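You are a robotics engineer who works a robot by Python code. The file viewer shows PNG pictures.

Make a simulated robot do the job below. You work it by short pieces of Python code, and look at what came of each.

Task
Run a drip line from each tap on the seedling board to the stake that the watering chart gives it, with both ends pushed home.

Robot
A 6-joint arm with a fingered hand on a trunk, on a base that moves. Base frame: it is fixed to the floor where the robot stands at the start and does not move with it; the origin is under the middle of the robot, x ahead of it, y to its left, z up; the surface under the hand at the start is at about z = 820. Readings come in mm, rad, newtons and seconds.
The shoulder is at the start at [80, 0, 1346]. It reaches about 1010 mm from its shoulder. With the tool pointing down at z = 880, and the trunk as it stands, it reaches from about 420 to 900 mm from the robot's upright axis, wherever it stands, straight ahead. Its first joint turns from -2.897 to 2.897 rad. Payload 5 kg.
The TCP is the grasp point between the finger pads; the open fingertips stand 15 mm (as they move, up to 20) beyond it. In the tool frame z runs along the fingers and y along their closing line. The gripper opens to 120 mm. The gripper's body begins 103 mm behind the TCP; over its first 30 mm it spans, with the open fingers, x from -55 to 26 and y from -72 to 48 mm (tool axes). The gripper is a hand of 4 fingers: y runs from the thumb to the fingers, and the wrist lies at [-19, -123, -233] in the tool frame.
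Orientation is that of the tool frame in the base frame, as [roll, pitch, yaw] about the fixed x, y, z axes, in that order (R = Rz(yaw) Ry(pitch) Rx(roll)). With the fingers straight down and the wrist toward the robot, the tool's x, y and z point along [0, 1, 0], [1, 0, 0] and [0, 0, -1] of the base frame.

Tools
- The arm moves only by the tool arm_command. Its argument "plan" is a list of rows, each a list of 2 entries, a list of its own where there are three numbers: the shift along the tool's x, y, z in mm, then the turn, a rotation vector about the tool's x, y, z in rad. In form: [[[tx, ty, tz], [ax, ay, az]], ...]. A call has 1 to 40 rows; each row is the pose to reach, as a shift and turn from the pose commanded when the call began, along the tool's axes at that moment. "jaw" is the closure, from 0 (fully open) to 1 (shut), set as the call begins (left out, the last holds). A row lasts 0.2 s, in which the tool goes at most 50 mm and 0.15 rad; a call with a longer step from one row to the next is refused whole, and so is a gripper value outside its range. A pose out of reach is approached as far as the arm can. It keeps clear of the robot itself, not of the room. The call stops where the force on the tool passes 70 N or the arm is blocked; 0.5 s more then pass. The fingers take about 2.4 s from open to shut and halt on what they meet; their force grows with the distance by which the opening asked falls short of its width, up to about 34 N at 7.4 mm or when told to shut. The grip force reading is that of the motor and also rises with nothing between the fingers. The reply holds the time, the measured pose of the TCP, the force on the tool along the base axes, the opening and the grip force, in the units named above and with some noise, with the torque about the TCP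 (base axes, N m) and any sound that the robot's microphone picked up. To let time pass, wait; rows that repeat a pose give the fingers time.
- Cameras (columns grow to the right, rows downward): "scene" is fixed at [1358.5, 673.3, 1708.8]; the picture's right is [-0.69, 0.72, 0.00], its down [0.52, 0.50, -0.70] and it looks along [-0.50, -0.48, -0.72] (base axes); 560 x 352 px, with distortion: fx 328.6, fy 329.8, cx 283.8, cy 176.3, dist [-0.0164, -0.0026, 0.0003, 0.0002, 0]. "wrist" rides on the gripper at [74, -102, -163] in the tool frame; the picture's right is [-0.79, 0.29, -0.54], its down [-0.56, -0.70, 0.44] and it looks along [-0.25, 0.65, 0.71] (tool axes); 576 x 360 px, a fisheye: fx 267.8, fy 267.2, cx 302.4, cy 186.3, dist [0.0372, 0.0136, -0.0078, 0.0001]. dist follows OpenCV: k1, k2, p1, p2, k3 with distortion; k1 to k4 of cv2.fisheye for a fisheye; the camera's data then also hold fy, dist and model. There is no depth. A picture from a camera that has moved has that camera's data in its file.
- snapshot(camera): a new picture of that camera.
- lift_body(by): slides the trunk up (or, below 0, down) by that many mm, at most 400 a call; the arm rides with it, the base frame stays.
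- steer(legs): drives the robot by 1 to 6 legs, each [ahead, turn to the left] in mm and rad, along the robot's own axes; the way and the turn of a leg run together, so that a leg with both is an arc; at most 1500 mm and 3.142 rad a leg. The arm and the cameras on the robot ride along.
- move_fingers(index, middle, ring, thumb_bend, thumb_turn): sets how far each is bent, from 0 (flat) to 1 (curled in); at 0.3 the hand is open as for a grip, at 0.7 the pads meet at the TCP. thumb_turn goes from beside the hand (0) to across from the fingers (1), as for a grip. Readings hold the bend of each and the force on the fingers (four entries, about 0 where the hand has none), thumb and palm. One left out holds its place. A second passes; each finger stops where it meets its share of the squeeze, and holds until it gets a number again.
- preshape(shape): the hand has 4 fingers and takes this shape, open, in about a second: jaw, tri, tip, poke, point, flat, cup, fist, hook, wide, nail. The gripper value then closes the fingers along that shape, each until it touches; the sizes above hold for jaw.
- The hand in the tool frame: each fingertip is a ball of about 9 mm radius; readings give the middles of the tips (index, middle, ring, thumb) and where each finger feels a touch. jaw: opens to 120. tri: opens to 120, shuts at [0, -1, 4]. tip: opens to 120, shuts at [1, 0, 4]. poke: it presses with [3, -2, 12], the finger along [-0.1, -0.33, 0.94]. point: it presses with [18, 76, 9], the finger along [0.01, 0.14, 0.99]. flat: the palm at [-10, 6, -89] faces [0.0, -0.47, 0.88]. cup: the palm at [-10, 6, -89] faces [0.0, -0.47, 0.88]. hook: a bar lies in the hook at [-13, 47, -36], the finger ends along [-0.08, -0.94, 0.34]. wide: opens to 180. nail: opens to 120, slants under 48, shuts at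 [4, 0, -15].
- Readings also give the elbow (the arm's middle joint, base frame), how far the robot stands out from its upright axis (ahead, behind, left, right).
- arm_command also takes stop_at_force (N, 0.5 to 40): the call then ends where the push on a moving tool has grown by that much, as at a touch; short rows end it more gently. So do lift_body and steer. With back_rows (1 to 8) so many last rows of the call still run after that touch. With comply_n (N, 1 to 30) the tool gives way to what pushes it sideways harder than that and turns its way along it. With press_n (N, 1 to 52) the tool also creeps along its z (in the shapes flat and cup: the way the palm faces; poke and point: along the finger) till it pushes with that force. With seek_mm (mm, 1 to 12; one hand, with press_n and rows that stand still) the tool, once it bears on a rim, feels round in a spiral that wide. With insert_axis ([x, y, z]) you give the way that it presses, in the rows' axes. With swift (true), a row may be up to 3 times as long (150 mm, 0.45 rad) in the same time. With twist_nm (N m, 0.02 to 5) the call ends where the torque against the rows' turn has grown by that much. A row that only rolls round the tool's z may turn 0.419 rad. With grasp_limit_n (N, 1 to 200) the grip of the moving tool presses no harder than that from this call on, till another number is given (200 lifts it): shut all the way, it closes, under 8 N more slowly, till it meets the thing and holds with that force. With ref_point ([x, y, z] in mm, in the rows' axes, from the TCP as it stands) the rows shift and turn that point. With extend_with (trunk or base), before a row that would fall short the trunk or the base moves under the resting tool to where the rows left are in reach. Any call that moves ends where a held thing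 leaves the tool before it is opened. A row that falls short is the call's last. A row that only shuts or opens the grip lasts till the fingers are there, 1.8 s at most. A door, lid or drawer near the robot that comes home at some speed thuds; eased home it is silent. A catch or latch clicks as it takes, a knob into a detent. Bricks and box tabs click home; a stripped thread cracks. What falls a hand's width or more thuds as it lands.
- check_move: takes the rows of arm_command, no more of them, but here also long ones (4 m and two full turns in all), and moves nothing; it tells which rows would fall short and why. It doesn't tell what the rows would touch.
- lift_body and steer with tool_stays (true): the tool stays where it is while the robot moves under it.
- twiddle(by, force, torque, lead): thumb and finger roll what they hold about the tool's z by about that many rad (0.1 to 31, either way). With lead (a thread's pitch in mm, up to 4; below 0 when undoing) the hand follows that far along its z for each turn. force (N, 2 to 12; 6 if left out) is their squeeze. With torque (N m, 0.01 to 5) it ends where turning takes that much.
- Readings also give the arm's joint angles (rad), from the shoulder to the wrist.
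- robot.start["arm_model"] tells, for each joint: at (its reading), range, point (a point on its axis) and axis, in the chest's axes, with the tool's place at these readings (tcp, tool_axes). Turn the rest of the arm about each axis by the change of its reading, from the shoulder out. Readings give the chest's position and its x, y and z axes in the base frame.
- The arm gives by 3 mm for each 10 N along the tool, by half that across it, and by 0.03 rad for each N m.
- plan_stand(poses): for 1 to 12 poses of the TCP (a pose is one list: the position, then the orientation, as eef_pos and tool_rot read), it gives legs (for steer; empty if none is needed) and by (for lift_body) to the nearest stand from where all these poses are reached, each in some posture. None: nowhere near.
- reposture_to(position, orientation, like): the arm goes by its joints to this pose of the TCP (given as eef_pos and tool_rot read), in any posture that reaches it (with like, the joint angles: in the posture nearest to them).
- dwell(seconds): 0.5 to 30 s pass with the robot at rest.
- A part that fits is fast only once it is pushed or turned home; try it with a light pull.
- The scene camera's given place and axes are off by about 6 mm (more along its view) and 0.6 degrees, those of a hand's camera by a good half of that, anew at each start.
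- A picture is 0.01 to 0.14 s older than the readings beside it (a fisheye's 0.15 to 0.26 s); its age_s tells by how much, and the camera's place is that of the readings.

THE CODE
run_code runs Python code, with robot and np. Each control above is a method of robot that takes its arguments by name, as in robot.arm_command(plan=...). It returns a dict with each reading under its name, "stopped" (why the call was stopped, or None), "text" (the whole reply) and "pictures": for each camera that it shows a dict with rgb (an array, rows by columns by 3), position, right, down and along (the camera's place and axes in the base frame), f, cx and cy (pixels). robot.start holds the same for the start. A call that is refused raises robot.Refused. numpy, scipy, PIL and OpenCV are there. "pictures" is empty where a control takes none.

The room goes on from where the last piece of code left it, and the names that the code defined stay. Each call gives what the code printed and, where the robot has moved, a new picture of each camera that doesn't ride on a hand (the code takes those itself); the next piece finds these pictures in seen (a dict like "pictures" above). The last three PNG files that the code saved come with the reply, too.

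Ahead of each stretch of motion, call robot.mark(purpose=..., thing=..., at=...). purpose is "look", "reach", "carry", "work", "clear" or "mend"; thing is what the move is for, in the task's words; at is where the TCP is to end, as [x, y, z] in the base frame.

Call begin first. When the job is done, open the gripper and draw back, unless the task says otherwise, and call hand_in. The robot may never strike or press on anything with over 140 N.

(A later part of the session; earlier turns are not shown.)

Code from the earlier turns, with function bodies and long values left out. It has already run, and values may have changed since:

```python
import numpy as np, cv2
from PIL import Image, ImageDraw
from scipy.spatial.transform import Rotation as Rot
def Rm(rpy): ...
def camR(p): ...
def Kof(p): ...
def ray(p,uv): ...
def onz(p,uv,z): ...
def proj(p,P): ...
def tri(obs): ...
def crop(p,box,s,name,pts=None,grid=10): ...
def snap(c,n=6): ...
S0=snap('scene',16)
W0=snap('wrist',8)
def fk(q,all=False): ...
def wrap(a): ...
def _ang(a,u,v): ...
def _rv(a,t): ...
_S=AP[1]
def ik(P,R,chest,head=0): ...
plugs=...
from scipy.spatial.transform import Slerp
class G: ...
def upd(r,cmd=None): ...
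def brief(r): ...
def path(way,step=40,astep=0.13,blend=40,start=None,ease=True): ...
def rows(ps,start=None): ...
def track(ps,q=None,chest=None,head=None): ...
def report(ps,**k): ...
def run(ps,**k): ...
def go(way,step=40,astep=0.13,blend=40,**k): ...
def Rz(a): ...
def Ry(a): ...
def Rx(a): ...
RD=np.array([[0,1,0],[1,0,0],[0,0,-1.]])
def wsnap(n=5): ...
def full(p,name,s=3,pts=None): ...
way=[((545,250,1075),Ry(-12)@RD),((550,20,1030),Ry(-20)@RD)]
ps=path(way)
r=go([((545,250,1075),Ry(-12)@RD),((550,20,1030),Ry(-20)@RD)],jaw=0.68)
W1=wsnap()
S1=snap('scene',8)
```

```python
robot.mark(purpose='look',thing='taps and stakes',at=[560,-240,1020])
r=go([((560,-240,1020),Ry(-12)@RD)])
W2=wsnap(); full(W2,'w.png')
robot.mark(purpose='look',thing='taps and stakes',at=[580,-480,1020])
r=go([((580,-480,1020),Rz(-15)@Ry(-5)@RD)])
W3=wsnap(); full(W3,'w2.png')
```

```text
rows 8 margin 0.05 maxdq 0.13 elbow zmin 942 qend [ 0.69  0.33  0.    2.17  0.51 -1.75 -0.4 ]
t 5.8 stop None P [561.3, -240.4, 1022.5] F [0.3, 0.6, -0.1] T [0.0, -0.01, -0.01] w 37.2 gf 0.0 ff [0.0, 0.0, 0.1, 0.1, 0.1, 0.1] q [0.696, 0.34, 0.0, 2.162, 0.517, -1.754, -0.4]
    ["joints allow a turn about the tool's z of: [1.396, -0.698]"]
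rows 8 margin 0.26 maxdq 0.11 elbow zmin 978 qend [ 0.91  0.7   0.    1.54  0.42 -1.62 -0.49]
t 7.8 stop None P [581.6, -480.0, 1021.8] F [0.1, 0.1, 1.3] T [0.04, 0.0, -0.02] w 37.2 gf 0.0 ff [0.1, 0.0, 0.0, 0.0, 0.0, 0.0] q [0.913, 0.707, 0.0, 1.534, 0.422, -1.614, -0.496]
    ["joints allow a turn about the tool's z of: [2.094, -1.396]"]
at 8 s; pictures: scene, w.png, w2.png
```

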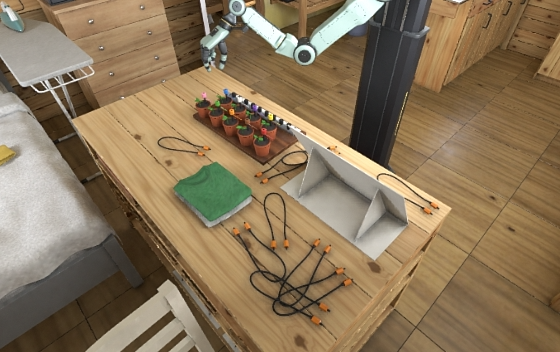

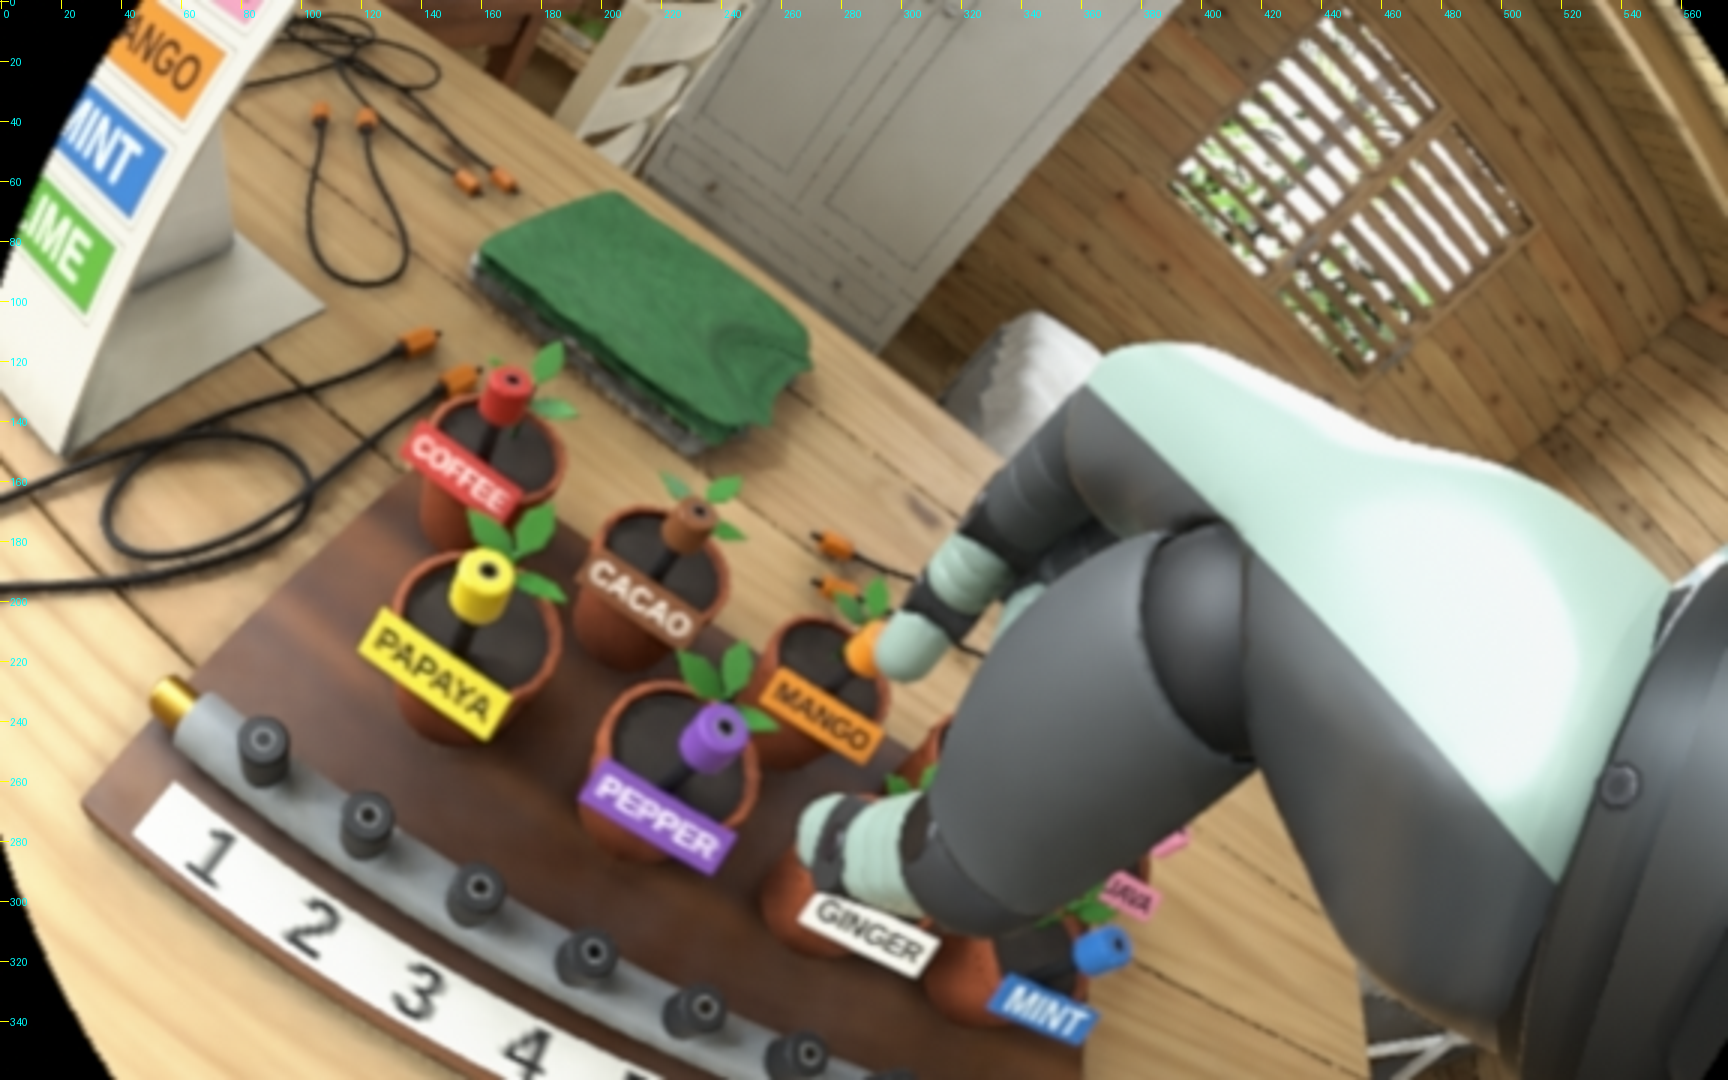

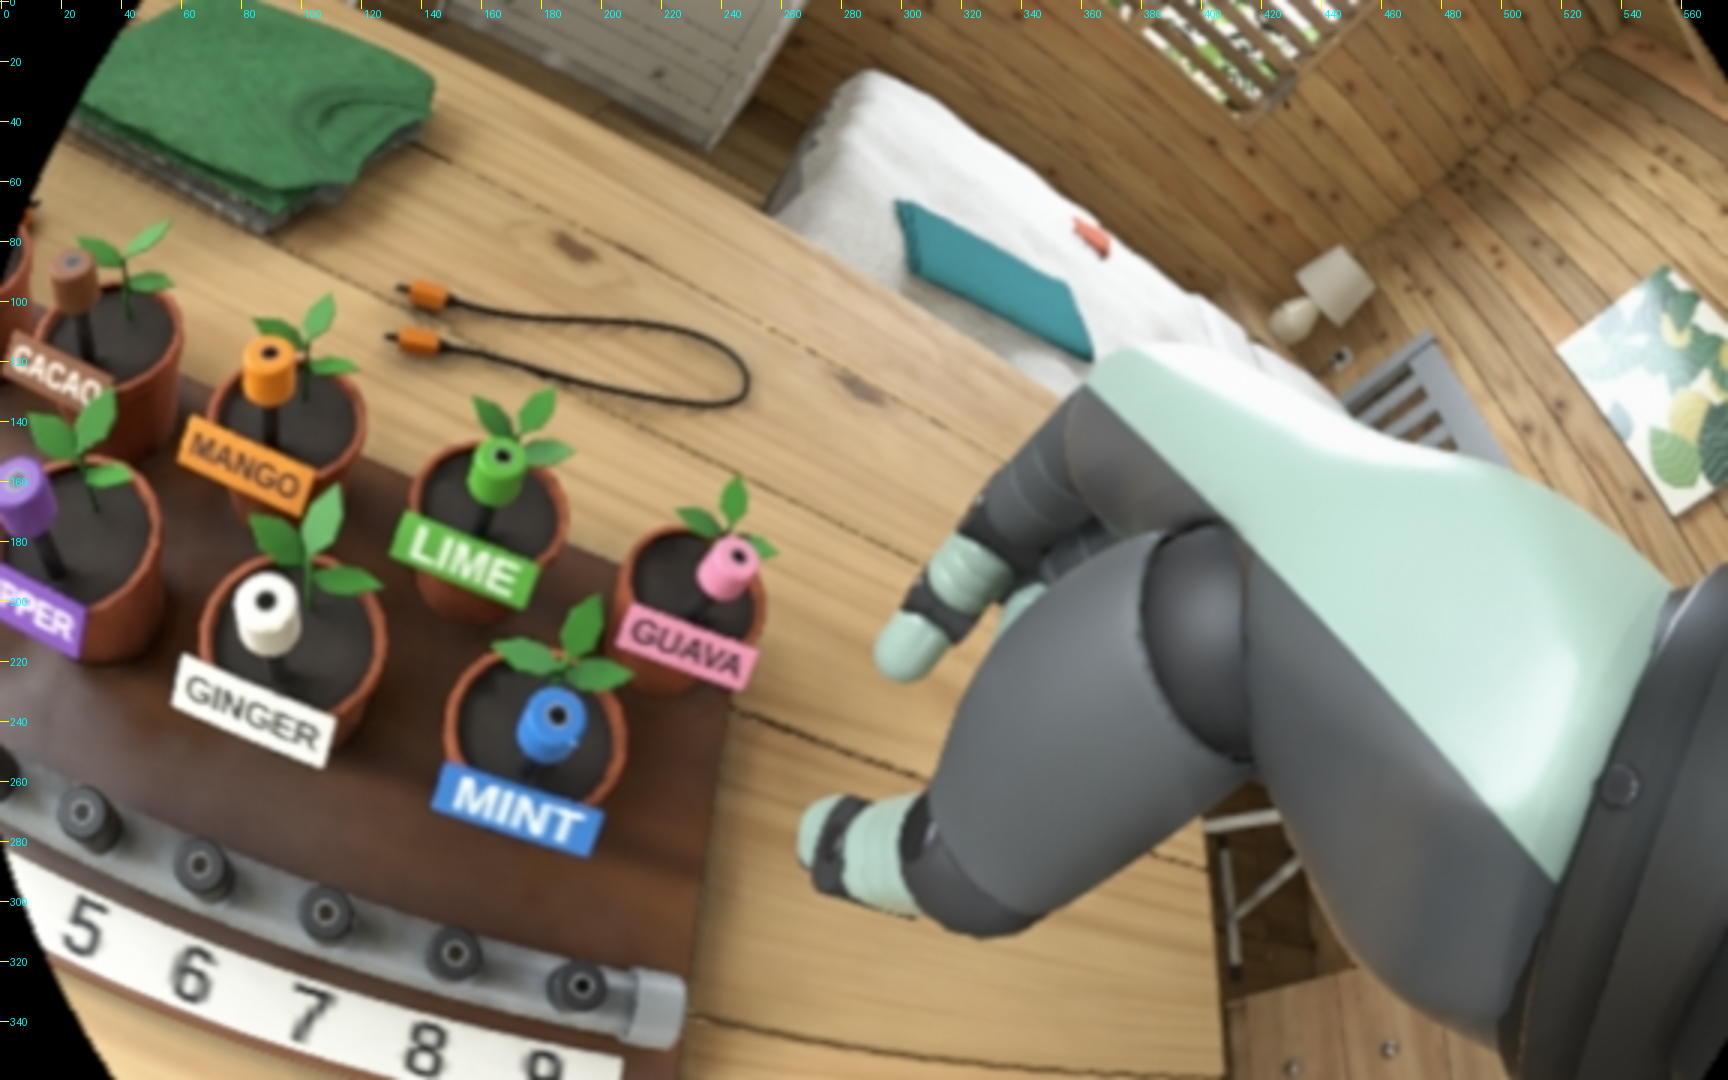

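```python
def f3(x,y): return ((x+.5)/3-.5,(y+.5)/3-.5)
def hole(p,uv,rad=2.6):
    g=p['rgb'].max(2); s=8; x0,y0=int(uv[0])-6,int(uv[1])-6
    x0=max(x0,0);y0=min(y0,g.shape[0]-13)
    a=cv2.resize(g[y0:y0+13,x0:x0+13].astype(np.float32),None,fx=s,fy=s,interpolation=cv2.INTER_CUBIC)
    yy,xx=np.mgrid[:13*s,:13*s]; X=(xx+.5)/s-.5+x0;Y=(yy+.5)/s-.5+y0;c=np.array(uv,float)
    for it in range(6):
        m=np.hypot(X-c[0],Y-c[1])<rad; lo=a[m].min(); hi=np.percentile(a[m],80)
        w=np.clip(lo+.6*(hi-lo)-a,0,None)*m; c=np.array([(w*X).sum(),(w*Y).sum()])/w.sum()
    return c
OB={}
def ob(n,p,uv): OB.setdefault(n,{})[p]=np.array(uv,float)
PIC={'W0':W0,'W1':W1,'W2':W2,'W3':W3,'S':S0}
for pn,d in {'W1':dict(yellow=(1057,937),purple=(1198,1005),orange=(1223,899)),
 'W2':dict(red=(512,379),brown=(698,513),yellow=(488,570),purple=(726,727),blue=(1120,943),t1=(263,738),t2=(368,815),t3=(480,887),t4=(594,951),t5=(705,1006),t6=(810,1053)),
 'W3':dict(brown=(72,262),orange=(270,352),green=(503,456),pink=(738,556),white=(266,599),blue=(558,715),purple=(15,481),t5=(82,811),t6=(199,864),t7=(326,912),t8=(455,953),t9=(582,985))}.items():
    for n,v in d.items():
        u=f3(*v); h=hole(PIC[pn],u); print(pn,n,np.array(u),h-u); ob(n,pn,h if np.linalg.norm(h-u)<1 else u)
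for n,o in OB.items():
    if len(o)>1: print(n,tri([(PIC[k],v) for k,v in o.items()]))
crop(S0,(192,82,302,140),15,'a.png')
crop(W1,(60,195,290,360),7,'b.png')
```

```text
W1 yellow [352. 312.] [ 0.53 -0.64]
W1 purple [399.   334.67] [ 0.51 -1.71]
W1 orange [407.33 299.33] [ 1.33 -0.93]
W2 red [170.33 126.  ] [0.16 0.15]
W2 brown [232.33 170.67] [ 0.46 -0.74]
W2 yellow [162.33 189.67] [0.08 0.12]
W2 purple [241.67 242.  ] [-0.2  -0.11]
W2 blue [373. 314.] [-0.51  0.35]
W2 t1 [ 87.33 245.67] [0.08 0.29]
W2 t2 [122.33 271.33] [-0.01 -0.05]
W2 t3 [159.67 295.33] [-0.06 -0.16]
W2 t4 [197.67 316.67] [-0.03  0.12]
W2 t5 [234.67 335.  ] [0.03 0.31]
W2 t6 [269.67 350.67] [-0.05 -0.02]
W3 brown [23.67 87.  ] [-0.03 -0.21]
W3 orange [ 89.67 117.  ] [-0.14  0.15]
W3 green [167.33 151.67] [-0.17 -0.11]
W3 pink [245.67 185.  ] [0.19 0.01]
W3 white [ 88.33 199.33] [-0.11  0.45]
W3 blue [185.67 238.  ] [-0.12  0.08]
W3 purple [  4.67 160.  ] [ 0.76 -0.65]
W3 t5 [ 27. 270.] [-0.15  0.29]
W3 t6 [ 66.   287.67] [0.04 0.21]
W3 t7 [108.33 303.67] [-0.18 -0.01]
W3 t8 [151.33 317.33] [ 0.1  -0.19]
W3 t9 [193.67 328.  ] [0.  0.1]
yellow (array([ 587.77, -121.91,  945.96]), [array([-0.1 ,  0.28]), array([ 0.18, -0.34])])
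purple (array([ 587.79, -217.22,  944.74]), [array([-0.5 , -0.94]), array([1.04, 1.12]), array([-1.01,  0.4 ])])
orange (array([ 672.53, -265.2 ,  944.07]), [array([ 0.16, -0.51]), array([-0.22,  0.88])])
brown (array([ 675.54, -168.93,  941.63]), [array([-0.03,  0.08]), array([ 0.01, -0.09])])
blue (array([ 588.72, -405.89,  944.62]), [array([ 0.02, -0.17]), array([-0.01,  0.24])])
t5 (array([ 520.43, -264.02,  879.93]), [array([ 0.03, -0.24]), array([-0.02,  0.28])])
t6 (array([ 520.14, -309.  ,  880.8 ]), [array([ 0.02, -0.3 ]), array([-0.01,  0.36])])
at 8 s; pictures: a.png, b.png
```

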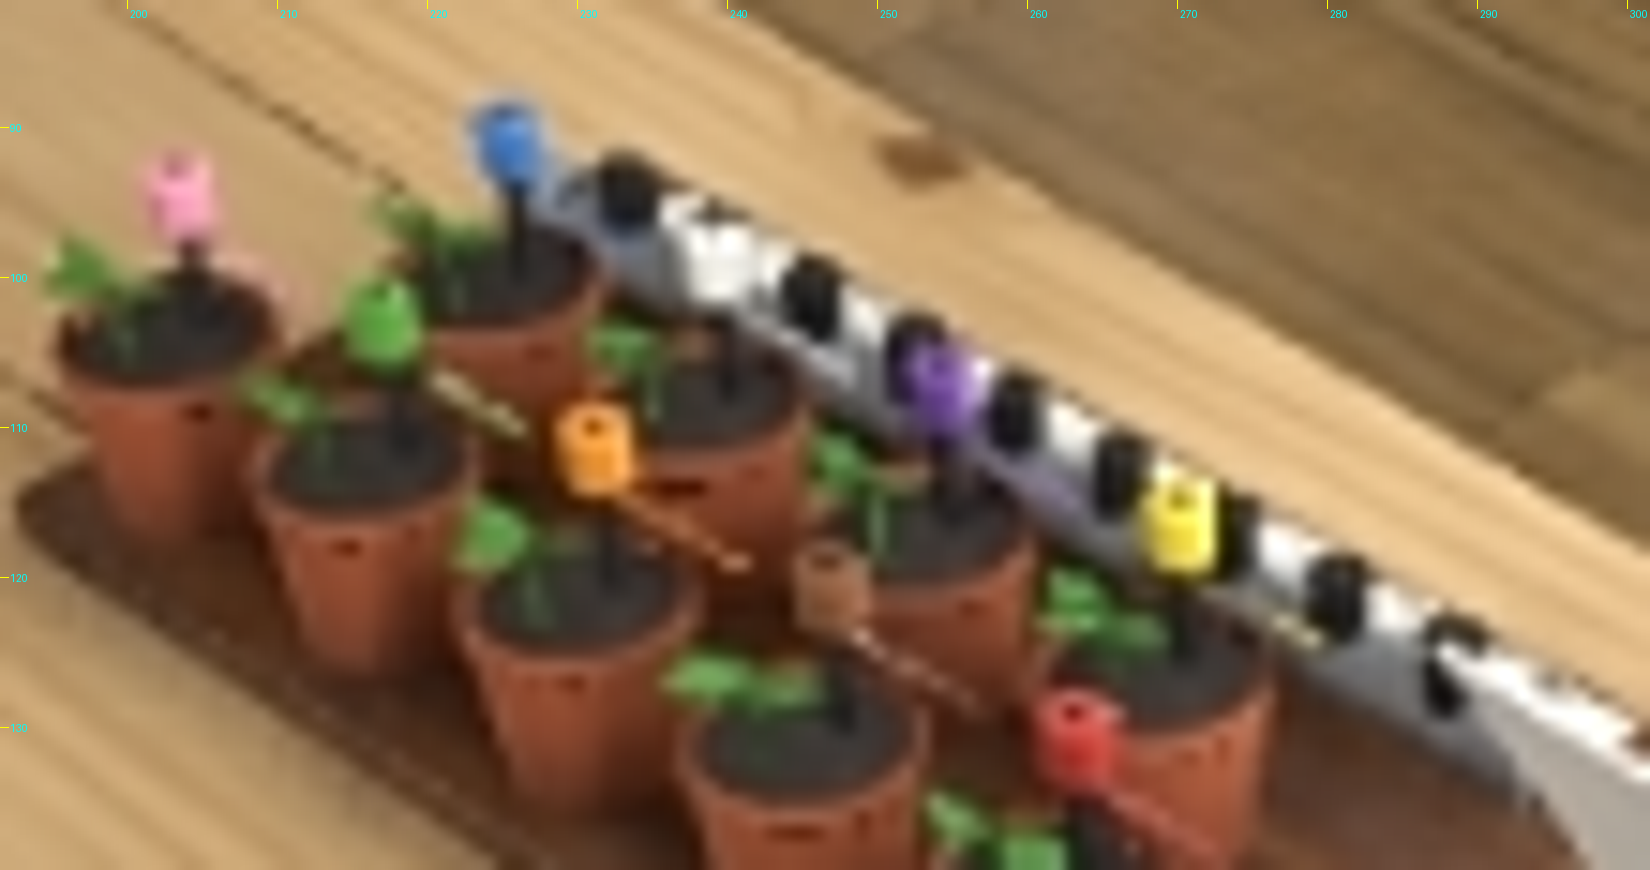

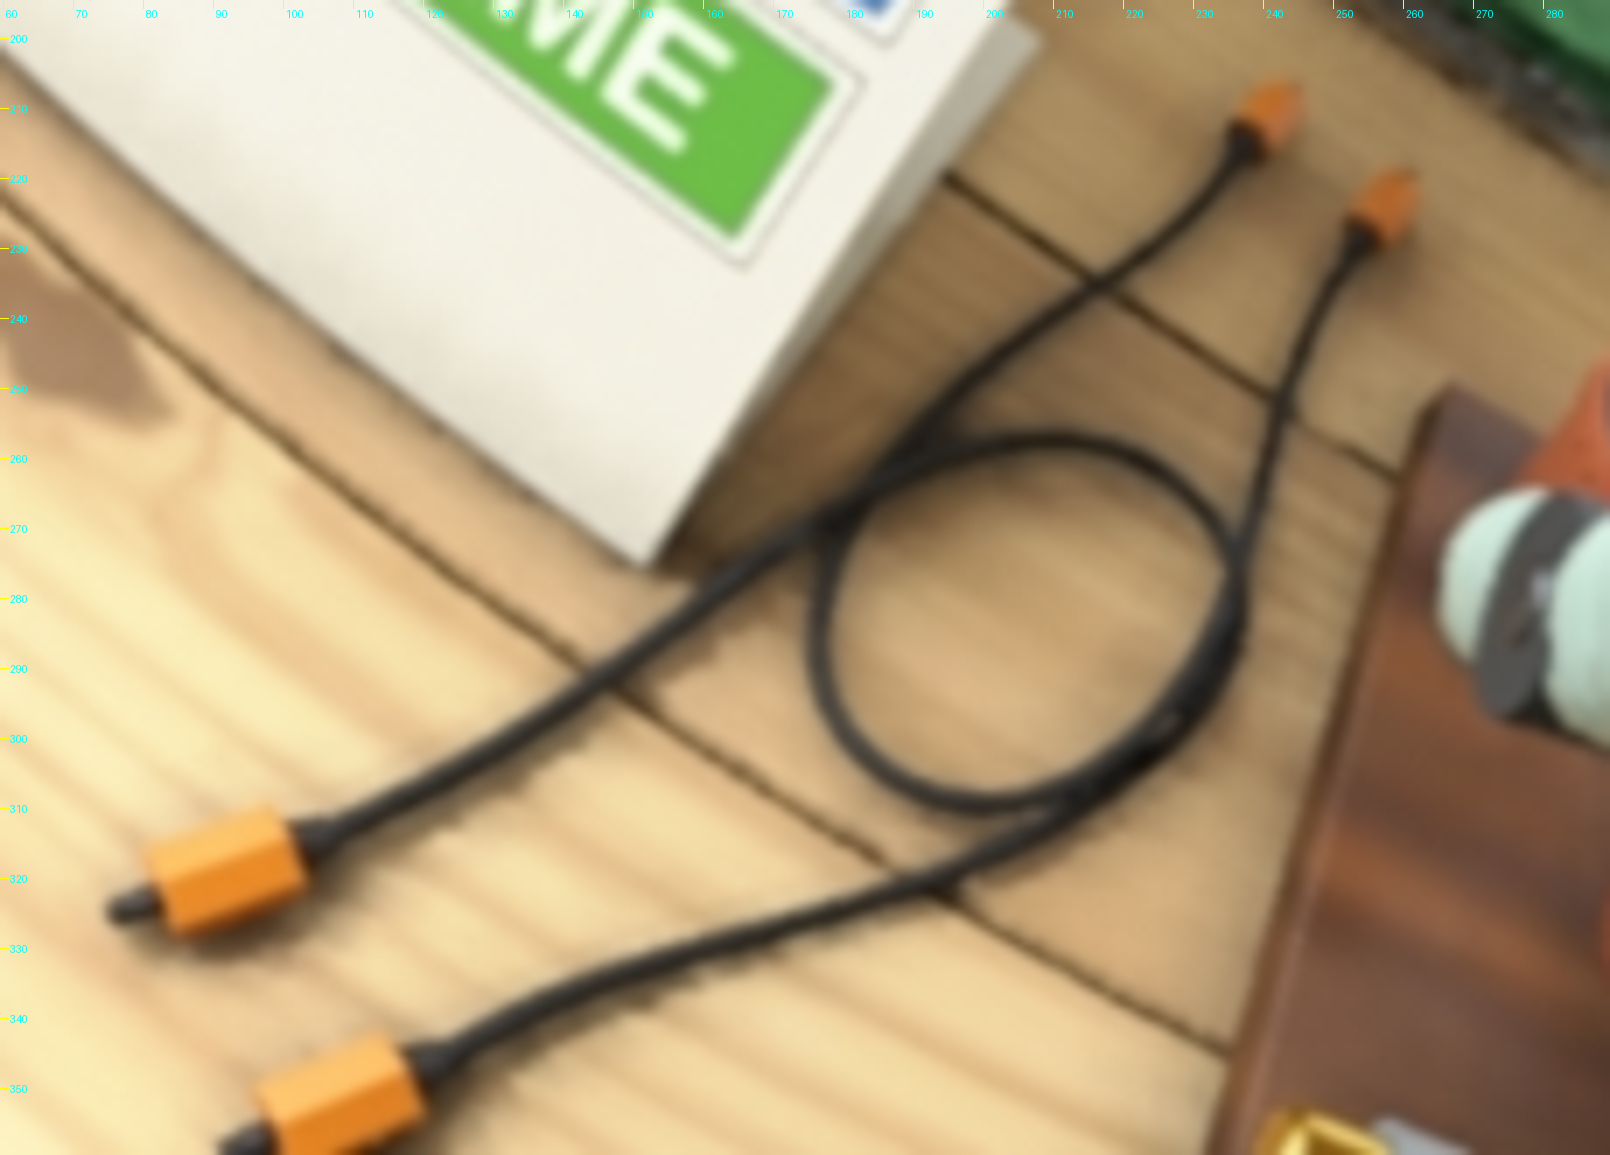

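```python
for n,v in dict(pink=(178,166),green=(380,290),orange=(594,427),brown=(830,562),red=(1074,712),blue=(505,115),purple=(936,358),yellow=(1180,497)).items():
    ob(n,'S',(192+v[0]/15-.5,82+v[1]/15-.5))
def orng(rgb):
    r,g,b=[rgb[...,i].astype(float) for i in range(3)]
    return (r-b)/(r+10)*0.6+(r-g)/(r+10)*0.8
def cent(p,uv,rad):
    o=orng(p['rgb']);yy,xx=np.mgrid[:o.shape[0],:o.shape[1]];c=np.array(uv,float)
    for it in range(4):
        d=np.hypot(xx-c[0],yy-c[1]);m=d<rad;bg=np.median(o[(d>rad)&(d<rad+3)]);hi=np.percentile(o[m],92)
        w=np.clip((o-bg)/(hi-bg)*2-.5,0,1)*m;c=np.array([(w*xx).sum(),(w*yy).sum()])/w.sum()
    return c
for k,v in plugs.items():
    if k[0]!='B' or k=='B1':
        c=cent(S0,v,6 if k[0] in 'EFGHI' else 5); ob(k,'S',c)
for pn,d in {'W0':dict(A1=(349,896,13),A2=(402,833,13)),'W1':dict(B2=(277,958,15),B1=(326,1056,15),C2=(724,633,8),C1=(773,673,8)),'W2':dict(C2=(419,343,9),E2=(320,114,6),E1=(367,120,6),F2=(468,182,7),F1=(504,179,7),D2=(835,546,8)),'W3':dict(D2=(428,296,10),D1=(419,341,10))}.items():
    for n,v in d.items():
        u=f3(*v[:2]);c=cent(PIC[pn],u,v[2]);print(pn,n,c-u);ob(n,pn,c)
ob('chTL','W0',f3(891,208));ob('chTL','S',(404,197.3))
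OB['purple'].pop('W1');OB['orange'].pop('W1');OB['purple'].pop('W3')
from scipy.optimize import least_squares
def adj(p,dt,dr):
    q=dict(p);R=camR(p);q['position']=np.array(p['position'])+R@dt;R2=R@Rot.from_rotvec(dr).as_matrix()
    q['right'],q['down'],q['along']=R2.T;return q
def BA(extra=None,show=True):
    names=[n for n in OB if len(OB[n])>1 or n in SOCK];wn=[k for k in PIC if k!='S']
    X0=[]
    for n in names:
        o=OB[n]
        X0.append(tri([(PIC[k],v) for k,v in o.items()])[0] if len(o)>1 else onz(PIC[list(o)[0]],list(o.values())[0],880 if n[0]=='t' else 945))
    def unp(x):
        c={'S':adj(PIC['S'],x[:3],x[3:6]/1e3)}
        for i,k in enumerate(wn): e=x[15+6*i:21+6*i];c[k]=adj(PIC[k],x[6:9]+e[:3],(x[9:12]+e[3:])/1e3)
        return c,x[15+6*len(wn):].reshape(-1,3)
    def res(x):
        c,X=unp(x);r=[x[:3]/6,x[3:6]/8,x[6:9]/3,x[9:12]/5,x[15:15+6*len(wn)]/np.tile([.4,.4,.4,1,1,1],len(wn))]
        for n,P in zip(names,X):
            for k,v in OB[n].items(): r.append((proj(c[k],P)-v)/(0.25 if n in SOCK else 0.5))
            if n in TAPS: r.append([(P[2]-x[12])/.1])
            if n in STK: r.append([(P[2]-x[13])/.1])
            if n in plugs: r.append([(P[2]-x[14])/.5])
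        T=np.array([X[names.index(n)] for n in TAPS]);r.append(np.diff(T[:,:2],2,axis=0).ravel()/.1)
        if extra: r.append(extra(x,c,dict(zip(names,X))))
        return np.concatenate(r)
    x0=np.r_[np.zeros(12),880,945,828,np.zeros(6*len(wn)),np.ravel(X0)]
    s=least_squares(res,x0,loss='soft_l1',f_scale=1.5);c,X=unp(s.x)
    cov=np.linalg.inv(s.jac.T@s.jac);sd=np.sqrt(np.diag(cov))
    print('scene',s.x[:6],'wrist',s.x[6:12],sd[6:12],'z',s.x[12:15],sd[12:15])
    if show:
        for n,P in zip(names,X): print(n,P,{k:(proj(c[k],P)-v).round(1).tolist() for k,v in OB[n].items()})
    return s.x,dict(zip(names,X))
TAPS=['t%d'%i for i in range(1,10)];STK=['yellow','red','white','brown','purple','pink','orange','blue','green'];SOCK=TAPS+STK
cal,PT=BA()
```

```text
W0 A1 [-0.07  0.29]
W0 A2 [0.15 0.27]
W1 B2 [0.86 2.12]
W1 B1 [1.8  1.97]
W1 C2 [-0.11  0.52]
W1 C1 [0.13 0.42]
W2 C2 [-0.1   0.07]
W2 E2 [ 0.21 -0.97]
W2 E1 [ 0.1  -0.87]
W2 F2 [-0.29  0.37]
W2 F1 [-0.63  0.53]
W2 D2 [0.01 0.37]
W3 D2 [0.04 0.23]
W3 D1 [0.04 0.43]
scene [ 1.96 -3.6  -1.99  6.39  8.69 12.92] wrist [ 0.29  3.51  2.13  1.85 -2.8   4.75] [2.56 2.62 2.34 3.06 2.61 1.81] z [878.5  941.01 823.72] [2.85 2.89 3.16]
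yellow [ 589.44 -123.42  941.01] {'W1': [0.0, -0.1], 'W2': [-0.0, 0.1], 'S': [-0.0, -0.1]}
purple [ 589.22 -217.93  941.01] {'W2': [0.1, 0.0], 'S': [0.2, 0.2]}
orange [ 673.86 -265.4   941.  ] {'W3': [0.0, -0.1], 'S': [0.1, -0.3]}
red [674.37 -76.52 941.01] {'W2': [0.0, -0.0], 'S': [0.1, -0.1]}
brown [ 673.92 -170.9   941.  ] {'W2': [0.0, -0.0], 'W3': [-0.1, 0.0], 'S': [-0.2, -0.0]}
blue [ 588.28 -407.22  941.02] {'W2': [-0.1, -0.0], 'W3': [0.0, 0.0], 'S': [-0.0, 0.0]}
t1 [520.83 -85.87 878.49] {'W2': [-0.1, -0.0]}
t2 [ 520.58 -130.63  878.5 ] {'W2': [0.0, 0.0]}
t3 [ 520.34 -175.4   878.5 ] {'W2': [0.1, 0.1]}
t4 [ 520.11 -220.2   878.49] {'W2': [0.0, 0.0]}
t5 [ 519.9  -265.01  878.49] {'W2': [0.0, -0.0], 'W3': [-0.0, -0.1]}
t6 [ 519.71 -309.83  878.5 ] {'W2': [-0.1, -0.1], 'W3': [0.0, -0.0]}
green [ 673.44 -360.01  941.02] {'W3': [-0.0, 0.0], 'S': [-0.0, 0.1]}
pink [ 673.17 -454.87  941.02] {'W3': [-0.0, 0.1], 'S': [-0.1, 0.2]}
white [ 588.68 -312.38  941.01] {'W3': [-0.0, -0.0]}
t7 [ 519.54 -354.66  878.5 ] {'W3': [0.1, 0.1]}
t8 [ 519.37 -399.49  878.5 ] {'W3': [-0.1, 0.1]}
t9 [ 519.18 -444.32  878.49] {'W3': [0.0, -0.1]}
A1 [468.82 555.58 823.77] {'S': [0.3, 0.4], 'W0': [0.1, 0.1]}
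A2 [508.21 549.53 823.8 ] {'S': [0.2, 0.6], 'W0': [0.1, 0.2]}
B1 [464.78 101.04 823.65] {'S': [-1.7, -0.6], 'W1': [-0.2, -0.0]}
C1 [780.12  -5.22 823.79] {'S': [-0.9, -0.3], 'W1': [-0.4, 0.1]}
C2 [786.37  33.94 823.72] {'S': [-0.8, -0.3], 'W1': [-0.4, 0.2], 'W2': [0.0, -0.2]}
D1 [ 820.6  -274.68  823.64] {'S': [0.2, -0.2], 'W3': [0.1, -0.1]}
D2 [ 857.69 -262.01  823.6 ] {'S': [0.4, -0.0], 'W2': [0.3, -0.1], 'W3': [-0.1, -0.0]}
E1 [963.56 255.48 824.  ] {'S': [-0.0, 0.4], 'W2': [-0.1, 0.8]}
E2 [933.89 282.54 823.88] {'S': [0.0, 0.2], 'W2': [-0.1, 0.4]}
F1 [1010.21  132.94  823.42] {'S': [0.6, -0.3], 'W2': [0.7, -0.8]}
F2 [971.47 142.7  823.62] {'S': [0.3, -0.1], 'W2': [0.3, -0.2]}
chTL [ 751.37  522.07 1080.69] {'W0': [-0.1, -0.0], 'S': [-0.2, -0.1]}
at 8 s; pictures: none, as the robot has not moved
```

```python
def cw(p): 
    q=adj(p,cal[6:9],cal[9:12]/1e3); return q
def cs(p): return adj(p,cal[:3],cal[3:6]/1e3)
def ortho(p,xr,yr,z,s=2.0,name=None,grid=50,pts=None):
    # top view, x up, y left
    xs=np.arange(xr[1],xr[0],-1/s);ys=np.arange(yr[1],yr[0],-1/s)
    X,Y=np.meshgrid(xs,ys,indexing='ij');uv=proj(p,np.c_[X.ravel(),Y.ravel(),np.full(X.size,z)]).astype(np.float32)
    a=cv2.remap(p['rgb'].astype(np.float32),uv[:,0].reshape(X.shape),uv[:,1].reshape(X.shape),cv2.INTER_CUBIC)
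    im=Image.fromarray(np.clip(a,0,255).astype(np.uint8));d=ImageDraw.Draw(im)
    for x in range(-(-int(xr[0])//grid)*grid,int(xr[1]),grid):
        v=(xr[1]-x)*s;d.line([0,v,10,v],fill=(0,255,255));d.text((12,v-5),str(x),fill=(0,0,255))
        for y in range(-(-int(yr[0])//grid)*grid,int(yr[1]),grid):
            u=(yr[1]-y)*s;d.ellipse([u-1,v-1,u+1,v+1],fill=(0,255,255))
    for y in range(-(-int(yr[0])//grid)*grid,int(yr[1]),grid):
        u=(yr[1]-y)*s;d.line([u,0,u,10],fill=(0,255,255));d.text((u-10,12),str(y),fill=(0,0,255))
    if pts is not None:
        for P in pts:
            u=(yr[1]-P[1])*s;v=(xr[1]-P[0])*s;d.line([u-4,v,u+4,v],fill=(255,0,0));d.line([u,v-4,u,v+4],fill=(255,0,0))
    if name: im.save(name)
    return im
ortho(cs(S0),(380,1220),(-900,650),820,1.1,'a.png')
crop(W1,(70,300,130,360),16,'b.png')
crop(W0,(98,258,152,312),16,'c.png')
```

```text
at 8 s; pictures: a.png, b.png, c.png
```

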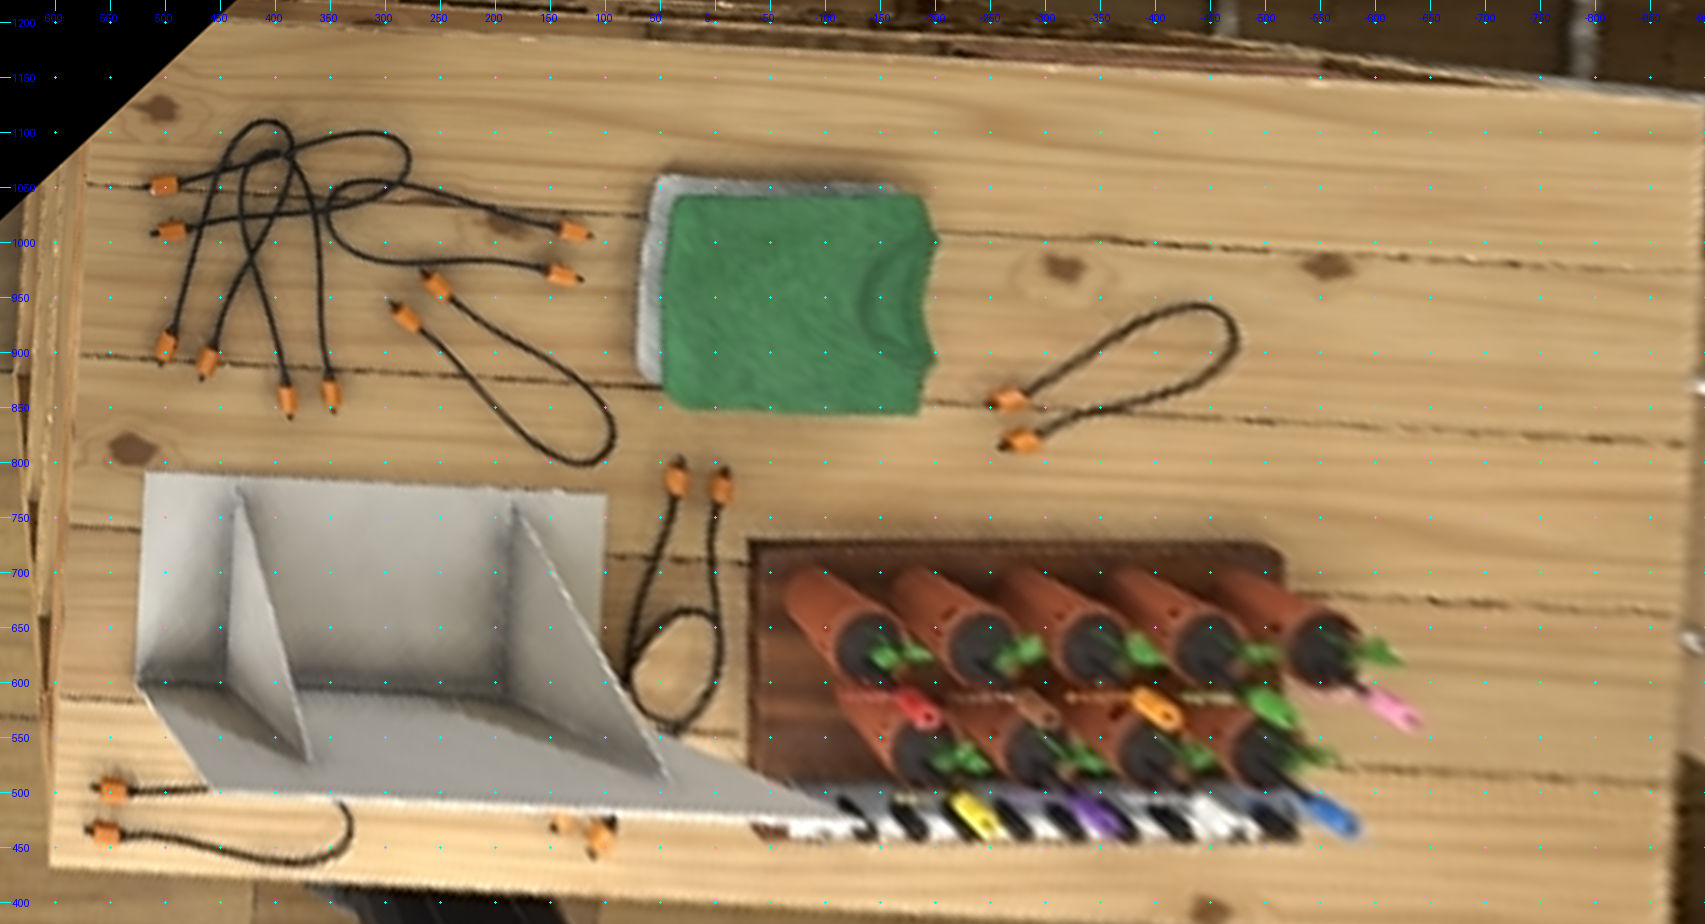

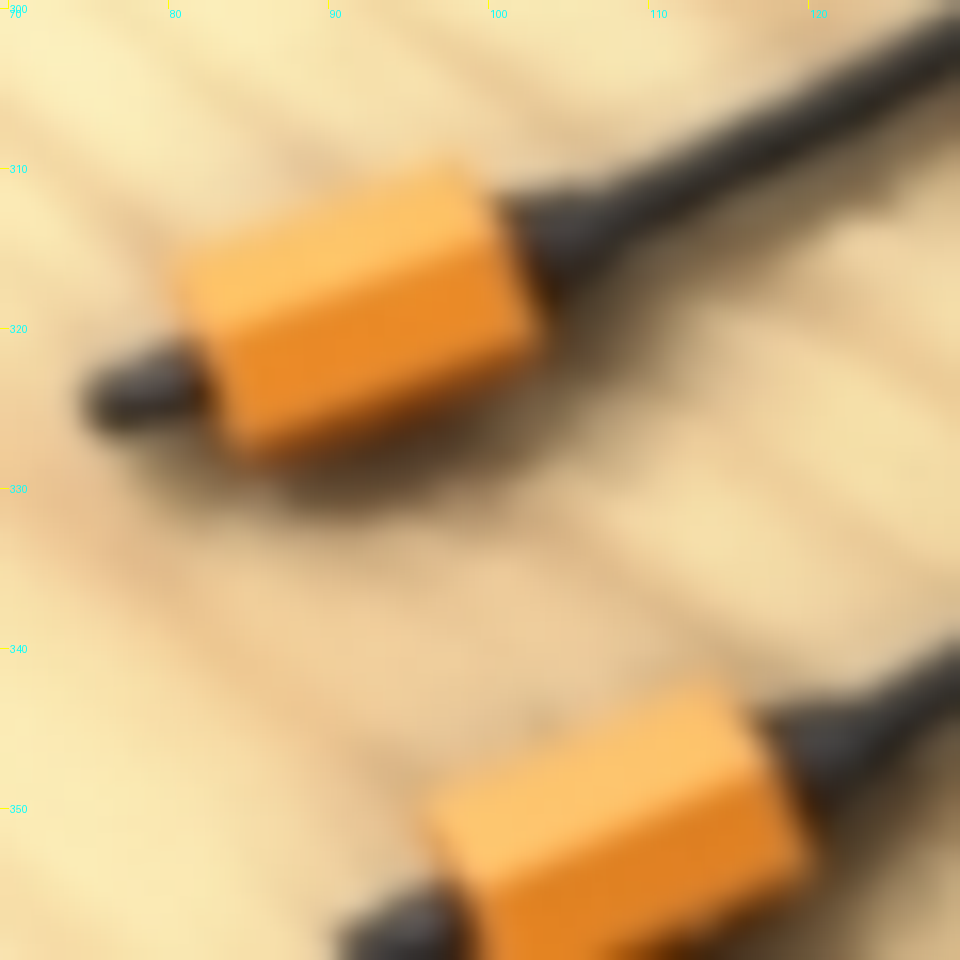

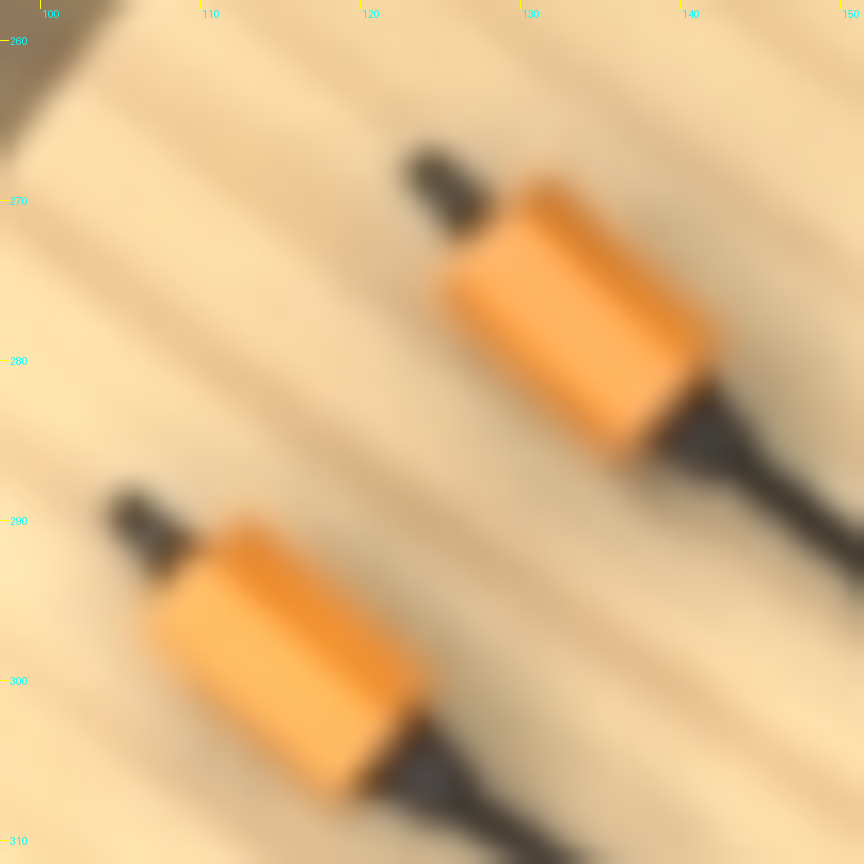

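```python
print(G.r['text'])
c=cw(W0)
for a in [[(123.3,267.2),(128.2,272),(139.3,282.5),(143.6,286.7)],[(104.6,288.7),(109.7,293.7),(121.2,303.8),(126.3,308.2)]]:
    P=onz(c,a,823);print(np.linalg.norm(np.diff(P,axis=0),axis=1))
P=onz(c,[(124,275.3),(132,268.3),(136.3,286.7),(143.2,278.7)],823);print(np.linalg.norm(P[0]-P[1]),np.linalg.norm(P[2]-P[3]))
c=cw(W1);P=onz(c,[(74.5,325.2),(82.3,322.3),(101.3,314.8),(107,312.7)],823);print(np.linalg.norm(np.diff(P,axis=0),axis=1))
# hand geometry from scene picture S1
def ontool(p,uv,Pt,Rt,x):
    o=Rt.T@(p['position']-Pt);d=Rt.T@ray(p,uv);return o+d*(x-o[0])/d[0]
c=cs(S1)
for n,uv,x in [('itip',(300.3,108),0),('thtip',(310,105.5),0),('ringPIP',(294,90.5),-36),('midPIP',(297.5,94),-14),('idxPIP',(303,95),5),('idxMCP',(309,81),8),('ringMCP',(296,75.5),-36),('cam',(353,64.5),74),('thumbbase',(321.5,80),0)]:
    print(n,ontool(c,uv,W1['P'],W1['R'],x))
S2=snap('scene',8); crop(S2,(190,0,330,90),10,'a.png')
```

```text
time_s: 7.8
eef_pos: [581.6, -480.0, 1021.8]
tool_rot: [3.051, -0.001, 1.312]
ft_force: [0.1, 0.1, 1.3]
torque: [0.04, 0.0, -0.02]
grip_width: 37.2
gripper_force: 0.0
shape: tip
bend: [0.57, 0.93, 0.95, 0.57, 1.0]
finger forces: [0.1, 0.0, 0.0, 0.0, 0.0, 0.0]
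fingertips: [[1.1, 28.3, 5.1], [-10.0, -3.7, -54.7], [-32.9, -8.1, -64.9], [-0.5, -29.8, 3.8]]
joint angles: [0.913, 0.707, 0.0, 1.534, 0.422, -1.614, -0.496]
elbow: [258.0, -230.4, 1060.2]
joints allow a turn about the tool's z of: [2.094, -1.396]
trunk travel left (down, up): [-625.0, 215.0]
robot x, y, heading: [-1.0, 0.2, 0.0]
stands out: [638.0, 296.0, 338.0, 542.0]
chest position: [0.6, -0.7, 1345.8]
chest axes: [[1.0, 0.0, 0.0], [0.0, 1.0, 0.0002], [0.0, -0.0002, 1.0]]
[ 9.86 21.81  8.53]
[ 9.89 21.09  9.24]
15.685851977625074 15.558818165798497
[ 9.38 23.55  7.16]
itip [ 0.   22.78  8.4 ]
thtip [  0.   -36.19   4.53]
ringPIP [-36.    38.   -45.26]
midPIP [-14.    42.62 -40.84]
idxPIP [  5.    35.31 -43.85]
idxMCP [  8.    26.46 -95.1 ]
ringMCP [ -36.     48.55 -100.05]
cam [  74.   -121.76 -173.21]
thumbbase [  0.   -64.17 -92.5 ]
at 8 s; pictures: a.png
```

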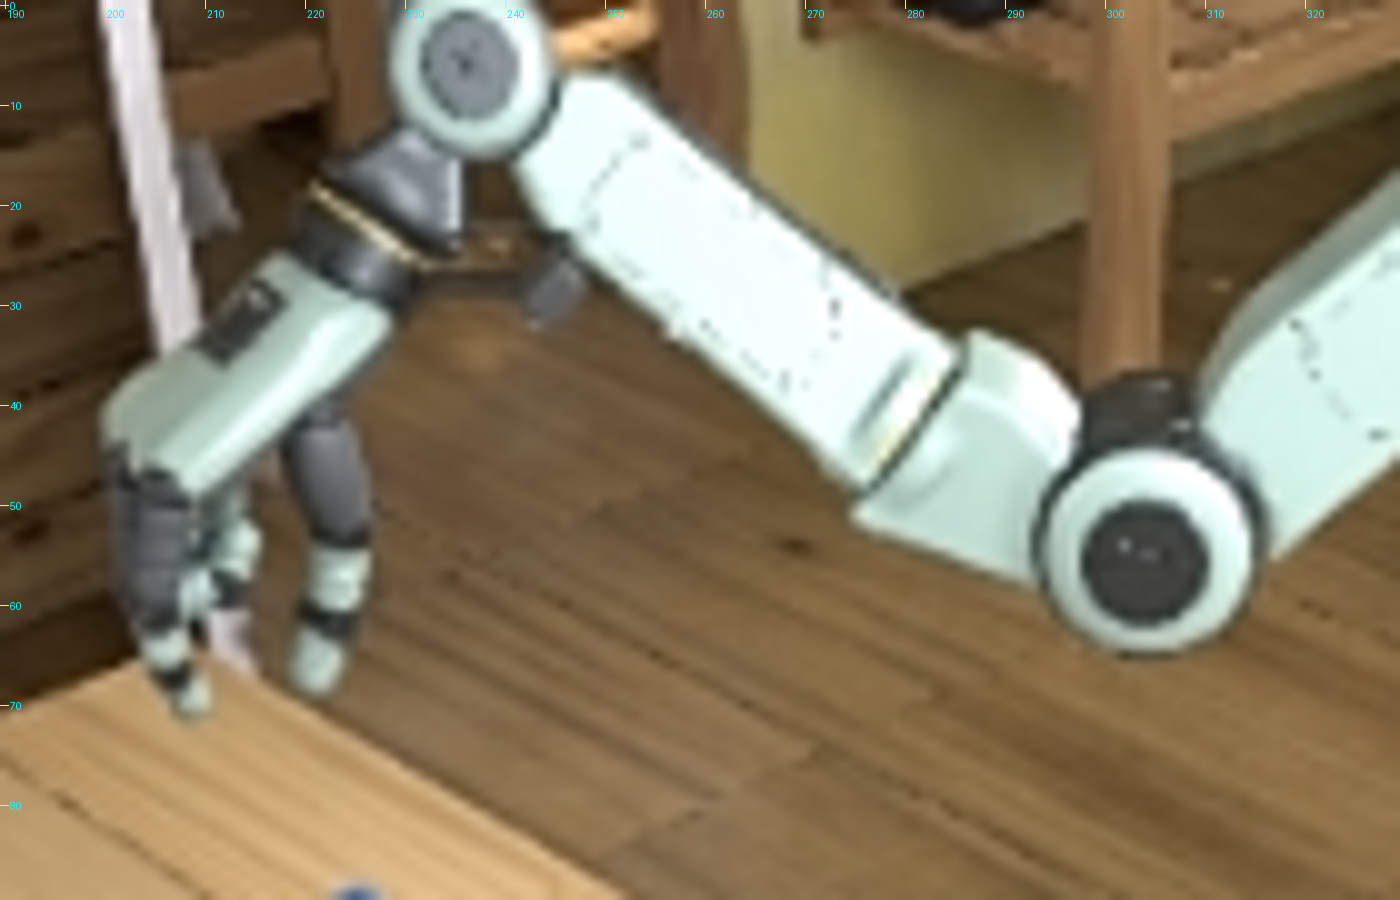

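```python
open('c.py','w').write('''
ZT=816.
PC=np.array([0.3,0,4.5])   # pinch centre in tool frame
def seg(a,b,r0,r1,n): return [list(np.array(a)*(1-t)+np.array(b)*t)+[r0*(1-t)+r1*t] for t in np.linspace(0,1,n)]
def handsph(op=30):
    h=op/2+9;S=[]
    S+=seg((1,h,4.5),(4,30+op/6,-44),9,11,6)+seg((4,30+op/6,-44),(8,32,-95),11,13,5)
    S+=seg((0,-h,4),(0,-30-op/4,-35),9,12,5)+seg((0,-30-op/4,-35),(0,-52,-95),12,19,6)+seg((0,-52,-95),(-5,-45,-125),19,22,2)
    for x in(-14,-36): S+=seg((x,40,-44),(x,36,-95),11,13,5)+seg((x,40,-44),(x+3,-5,-56),11,9,4)
    for x in(5,-17,-40): S+=seg((x,25,-103),(x*.7-5,-45,-148),20,22,5)
    S+=seg((-19,-66,-157),(-19,-123,-233),36,40,4)
    S+=seg((15,-80,-175),(78,-112,-172),8,8,6)+[[78,-112,-172,20]]
    return np.array(S,float)
def Rgrasp(d,tilt,case,roll=0):
    """plug lying with heading d (deg); tilt of fingers from vertical toward the tip"""
    dv=np.array([np.cos(np.radians(d)),np.sin(np.radians(d)),0]);t=np.radians(tilt)
    z=np.sin(t)*dv+np.cos(t)*np.array([0,0,-1.]);y=np.cross([0,0,1.],dv)*(1 if case=='Q' else -1)
    return Rot.from_rotvec(dv*np.radians(roll)).as_matrix()@np.array([np.cross(y,z),y,z]).T
def Rins(e,tilt,case):
    """plug upright, fingers heading e (deg); tilt = tilt used at the pick"""
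    ev=np.array([np.cos(np.radians(e)),np.sin(np.radians(e)),0]);t=np.radians(90-tilt)
    z=np.sin(t)*ev+np.cos(t)*np.array([0,0,-1.]);y=np.cross([0,0,1.],ev)*(-1 if case=='Q' else 1)
    return np.array([np.cross(y,z),y,z]).T
def dbox(X,c,R,h):
    q=np.abs((X-c)@R)-h;return np.linalg.norm(np.maximum(q,0),axis=1)+np.minimum(q.max(1),0)
def dcyl(X,c,r,z0,z1):
    q=np.c_[np.hypot(X[:,0]-c[0],X[:,1]-c[1])-r,np.abs(X[:,2]-(z0+z1)/2)-(z1-z0)/2];return np.linalg.norm(np.maximum(q,0),axis=1)+np.minimum(q.max(1),0)
_a=np.array([583,99,816.]);_b=np.array([602,527,816.]);_c=np.array([751,522,1081.])
_u=(_b-_a)/np.linalg.norm(_b-_a);_v=_c-_b;_v-=_u*(_v@_u);_L=np.linalg.norm(_v);_v/=_L
CH=((_a+_b)/2+_v*_L/2,np.array([_u,_v,np.cross(_u,_v)]).T,np.array([216,_L/2+2,3]))
HOSE={}
def dists(X):
    D={}
    D['table']=dbox(X,np.array([780,-140,408.]),Rz(-2.8),np.array([385,735,408.]))
    D['chart']=np.minimum(dbox(X,*CH),np.minimum(dbox(X,np.array([715,185,880.]),np.eye(3),np.array([45,4,100.])),dbox(X,np.array([725,440,880.]),np.eye(3),np.array([45,4,100.]))))
    D['board']=np.minimum(dbox(X,np.array([593,-265,824.]),np.eye(3),np.array([136,234,8.])),dbox(X,np.array([520,-258,846.]),np.eye(3),np.array([12,222,14.])))
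    D['shirt']=dbox(X,np.array([962,-55,828.]),np.eye(3),np.array([102,128,16.]))
    D['pots']=np.min([np.minimum(dcyl(X,PT[n]+[8,0,0],35,830,892),dcyl(X,PT[n]+[28,0,0],22,890,922)) for n in STK],0)
    for n in STK: D[n]=dcyl(X,PT[n],10,890,PT[n][2])
    for n in TAPS: D[n]=dcyl(X,PT[n],9,850,PT[n][2])
    for n,H in HOSE.items(): D['h_'+n]=np.sqrt(((X[:,None]-H[None])**2).sum(2)).min(1)-3
    return D
def armsph(sol,chest,head):
    S=_rv(np.array([0,0,1.]),head)@_S+chest;E=sol[2];W=sol[3]
    return np.array(seg(S,E,55,52,8)+seg(E,W,48,38,9))
def clear(P,R,sol=None,chest=None,head=0,op=30,skip=(),tips=True):
    H=handsph(op)
    X=H[:,:3]@R.T+P;r=H[:,3].copy();tip=H[:,2]>-12
    if sol is not None:
        A=armsph(sol,chest,head);X=np.r_[X,A[:,:3]];r=np.r_[r,A[:,3]];tip=np.r_[tip,np.zeros(len(A),bool)]
    o=[]
    for k,d in dists(X).items():
        if k in skip: continue
        d=d-r
        if k=='table' and tips: d=np.where(tip,99,d)
        i=d.argmin();o.append((round(float(d[i]),1),k,'arm' if i>=len(H) else 'cam' if i>=len(H)-7 else 'hand'))
    return sorted(o)
def bestik(P,R,chest,head=0,neg=True):
    s=ik(P,R,chest,head)
    if not s: return None
    return s[0] if neg else max(s,key=lambda a:a[1])
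''')
exec(open('c.py').read())
PL={'A1':(469,556,90),'A2':(508,550,88),'B1':(465,101,152),'B2':(482,136,150),'C1':(780,-5,0),'C2':(786,34,-3),'D1':(821,-275,103),'D2':(858,-262,102),'E1':(963.5,255.5,45),'E2':(934,282.5,45),'F1':(1010,133,-103),'F2':(971.5,142.7,-103),'G1':(862,349,-174),'G2':(859,388,-174),'H1':(893,461,167),'H2':(906,498,167),'I1':(1012,494,97),'I2':(1053,502,97)}
def poselist(P,R): return list(map(float,P))+Rot.from_matrix(R).as_euler('xyz').tolist()
for n in ['D2','E2','F2','G2','H2','I1']:
  for case in 'QP':
    x,y,d=PL[n];R=Rgrasp(d,30,case);r=robot.plan_stand(poses=[poselist([x,y,828],R)]);print(n,case,r['text'][:300])
```

```text
D2 Q legs: None
by: None
D2 P legs: [[0.0, -1.25], [237.2, 0.0], [0.0, 1.25]]
by: -300.0
E2 Q legs: None
by: None
E2 P legs: [[0.0, 1.25], [237.2, 0.0], [0.0, -1.25]]
by: -300.0
F2 Q legs: None
by: None
F2 P legs: None
by: None
G2 Q legs: None
by: None
G2 P legs: None
by: None
H2 Q legs: None
by: None
H2 P legs: None
by: None
I1 Q legs: None
by: None
I1 P legs: None
by: None
at 8 s; pictures: scene
```

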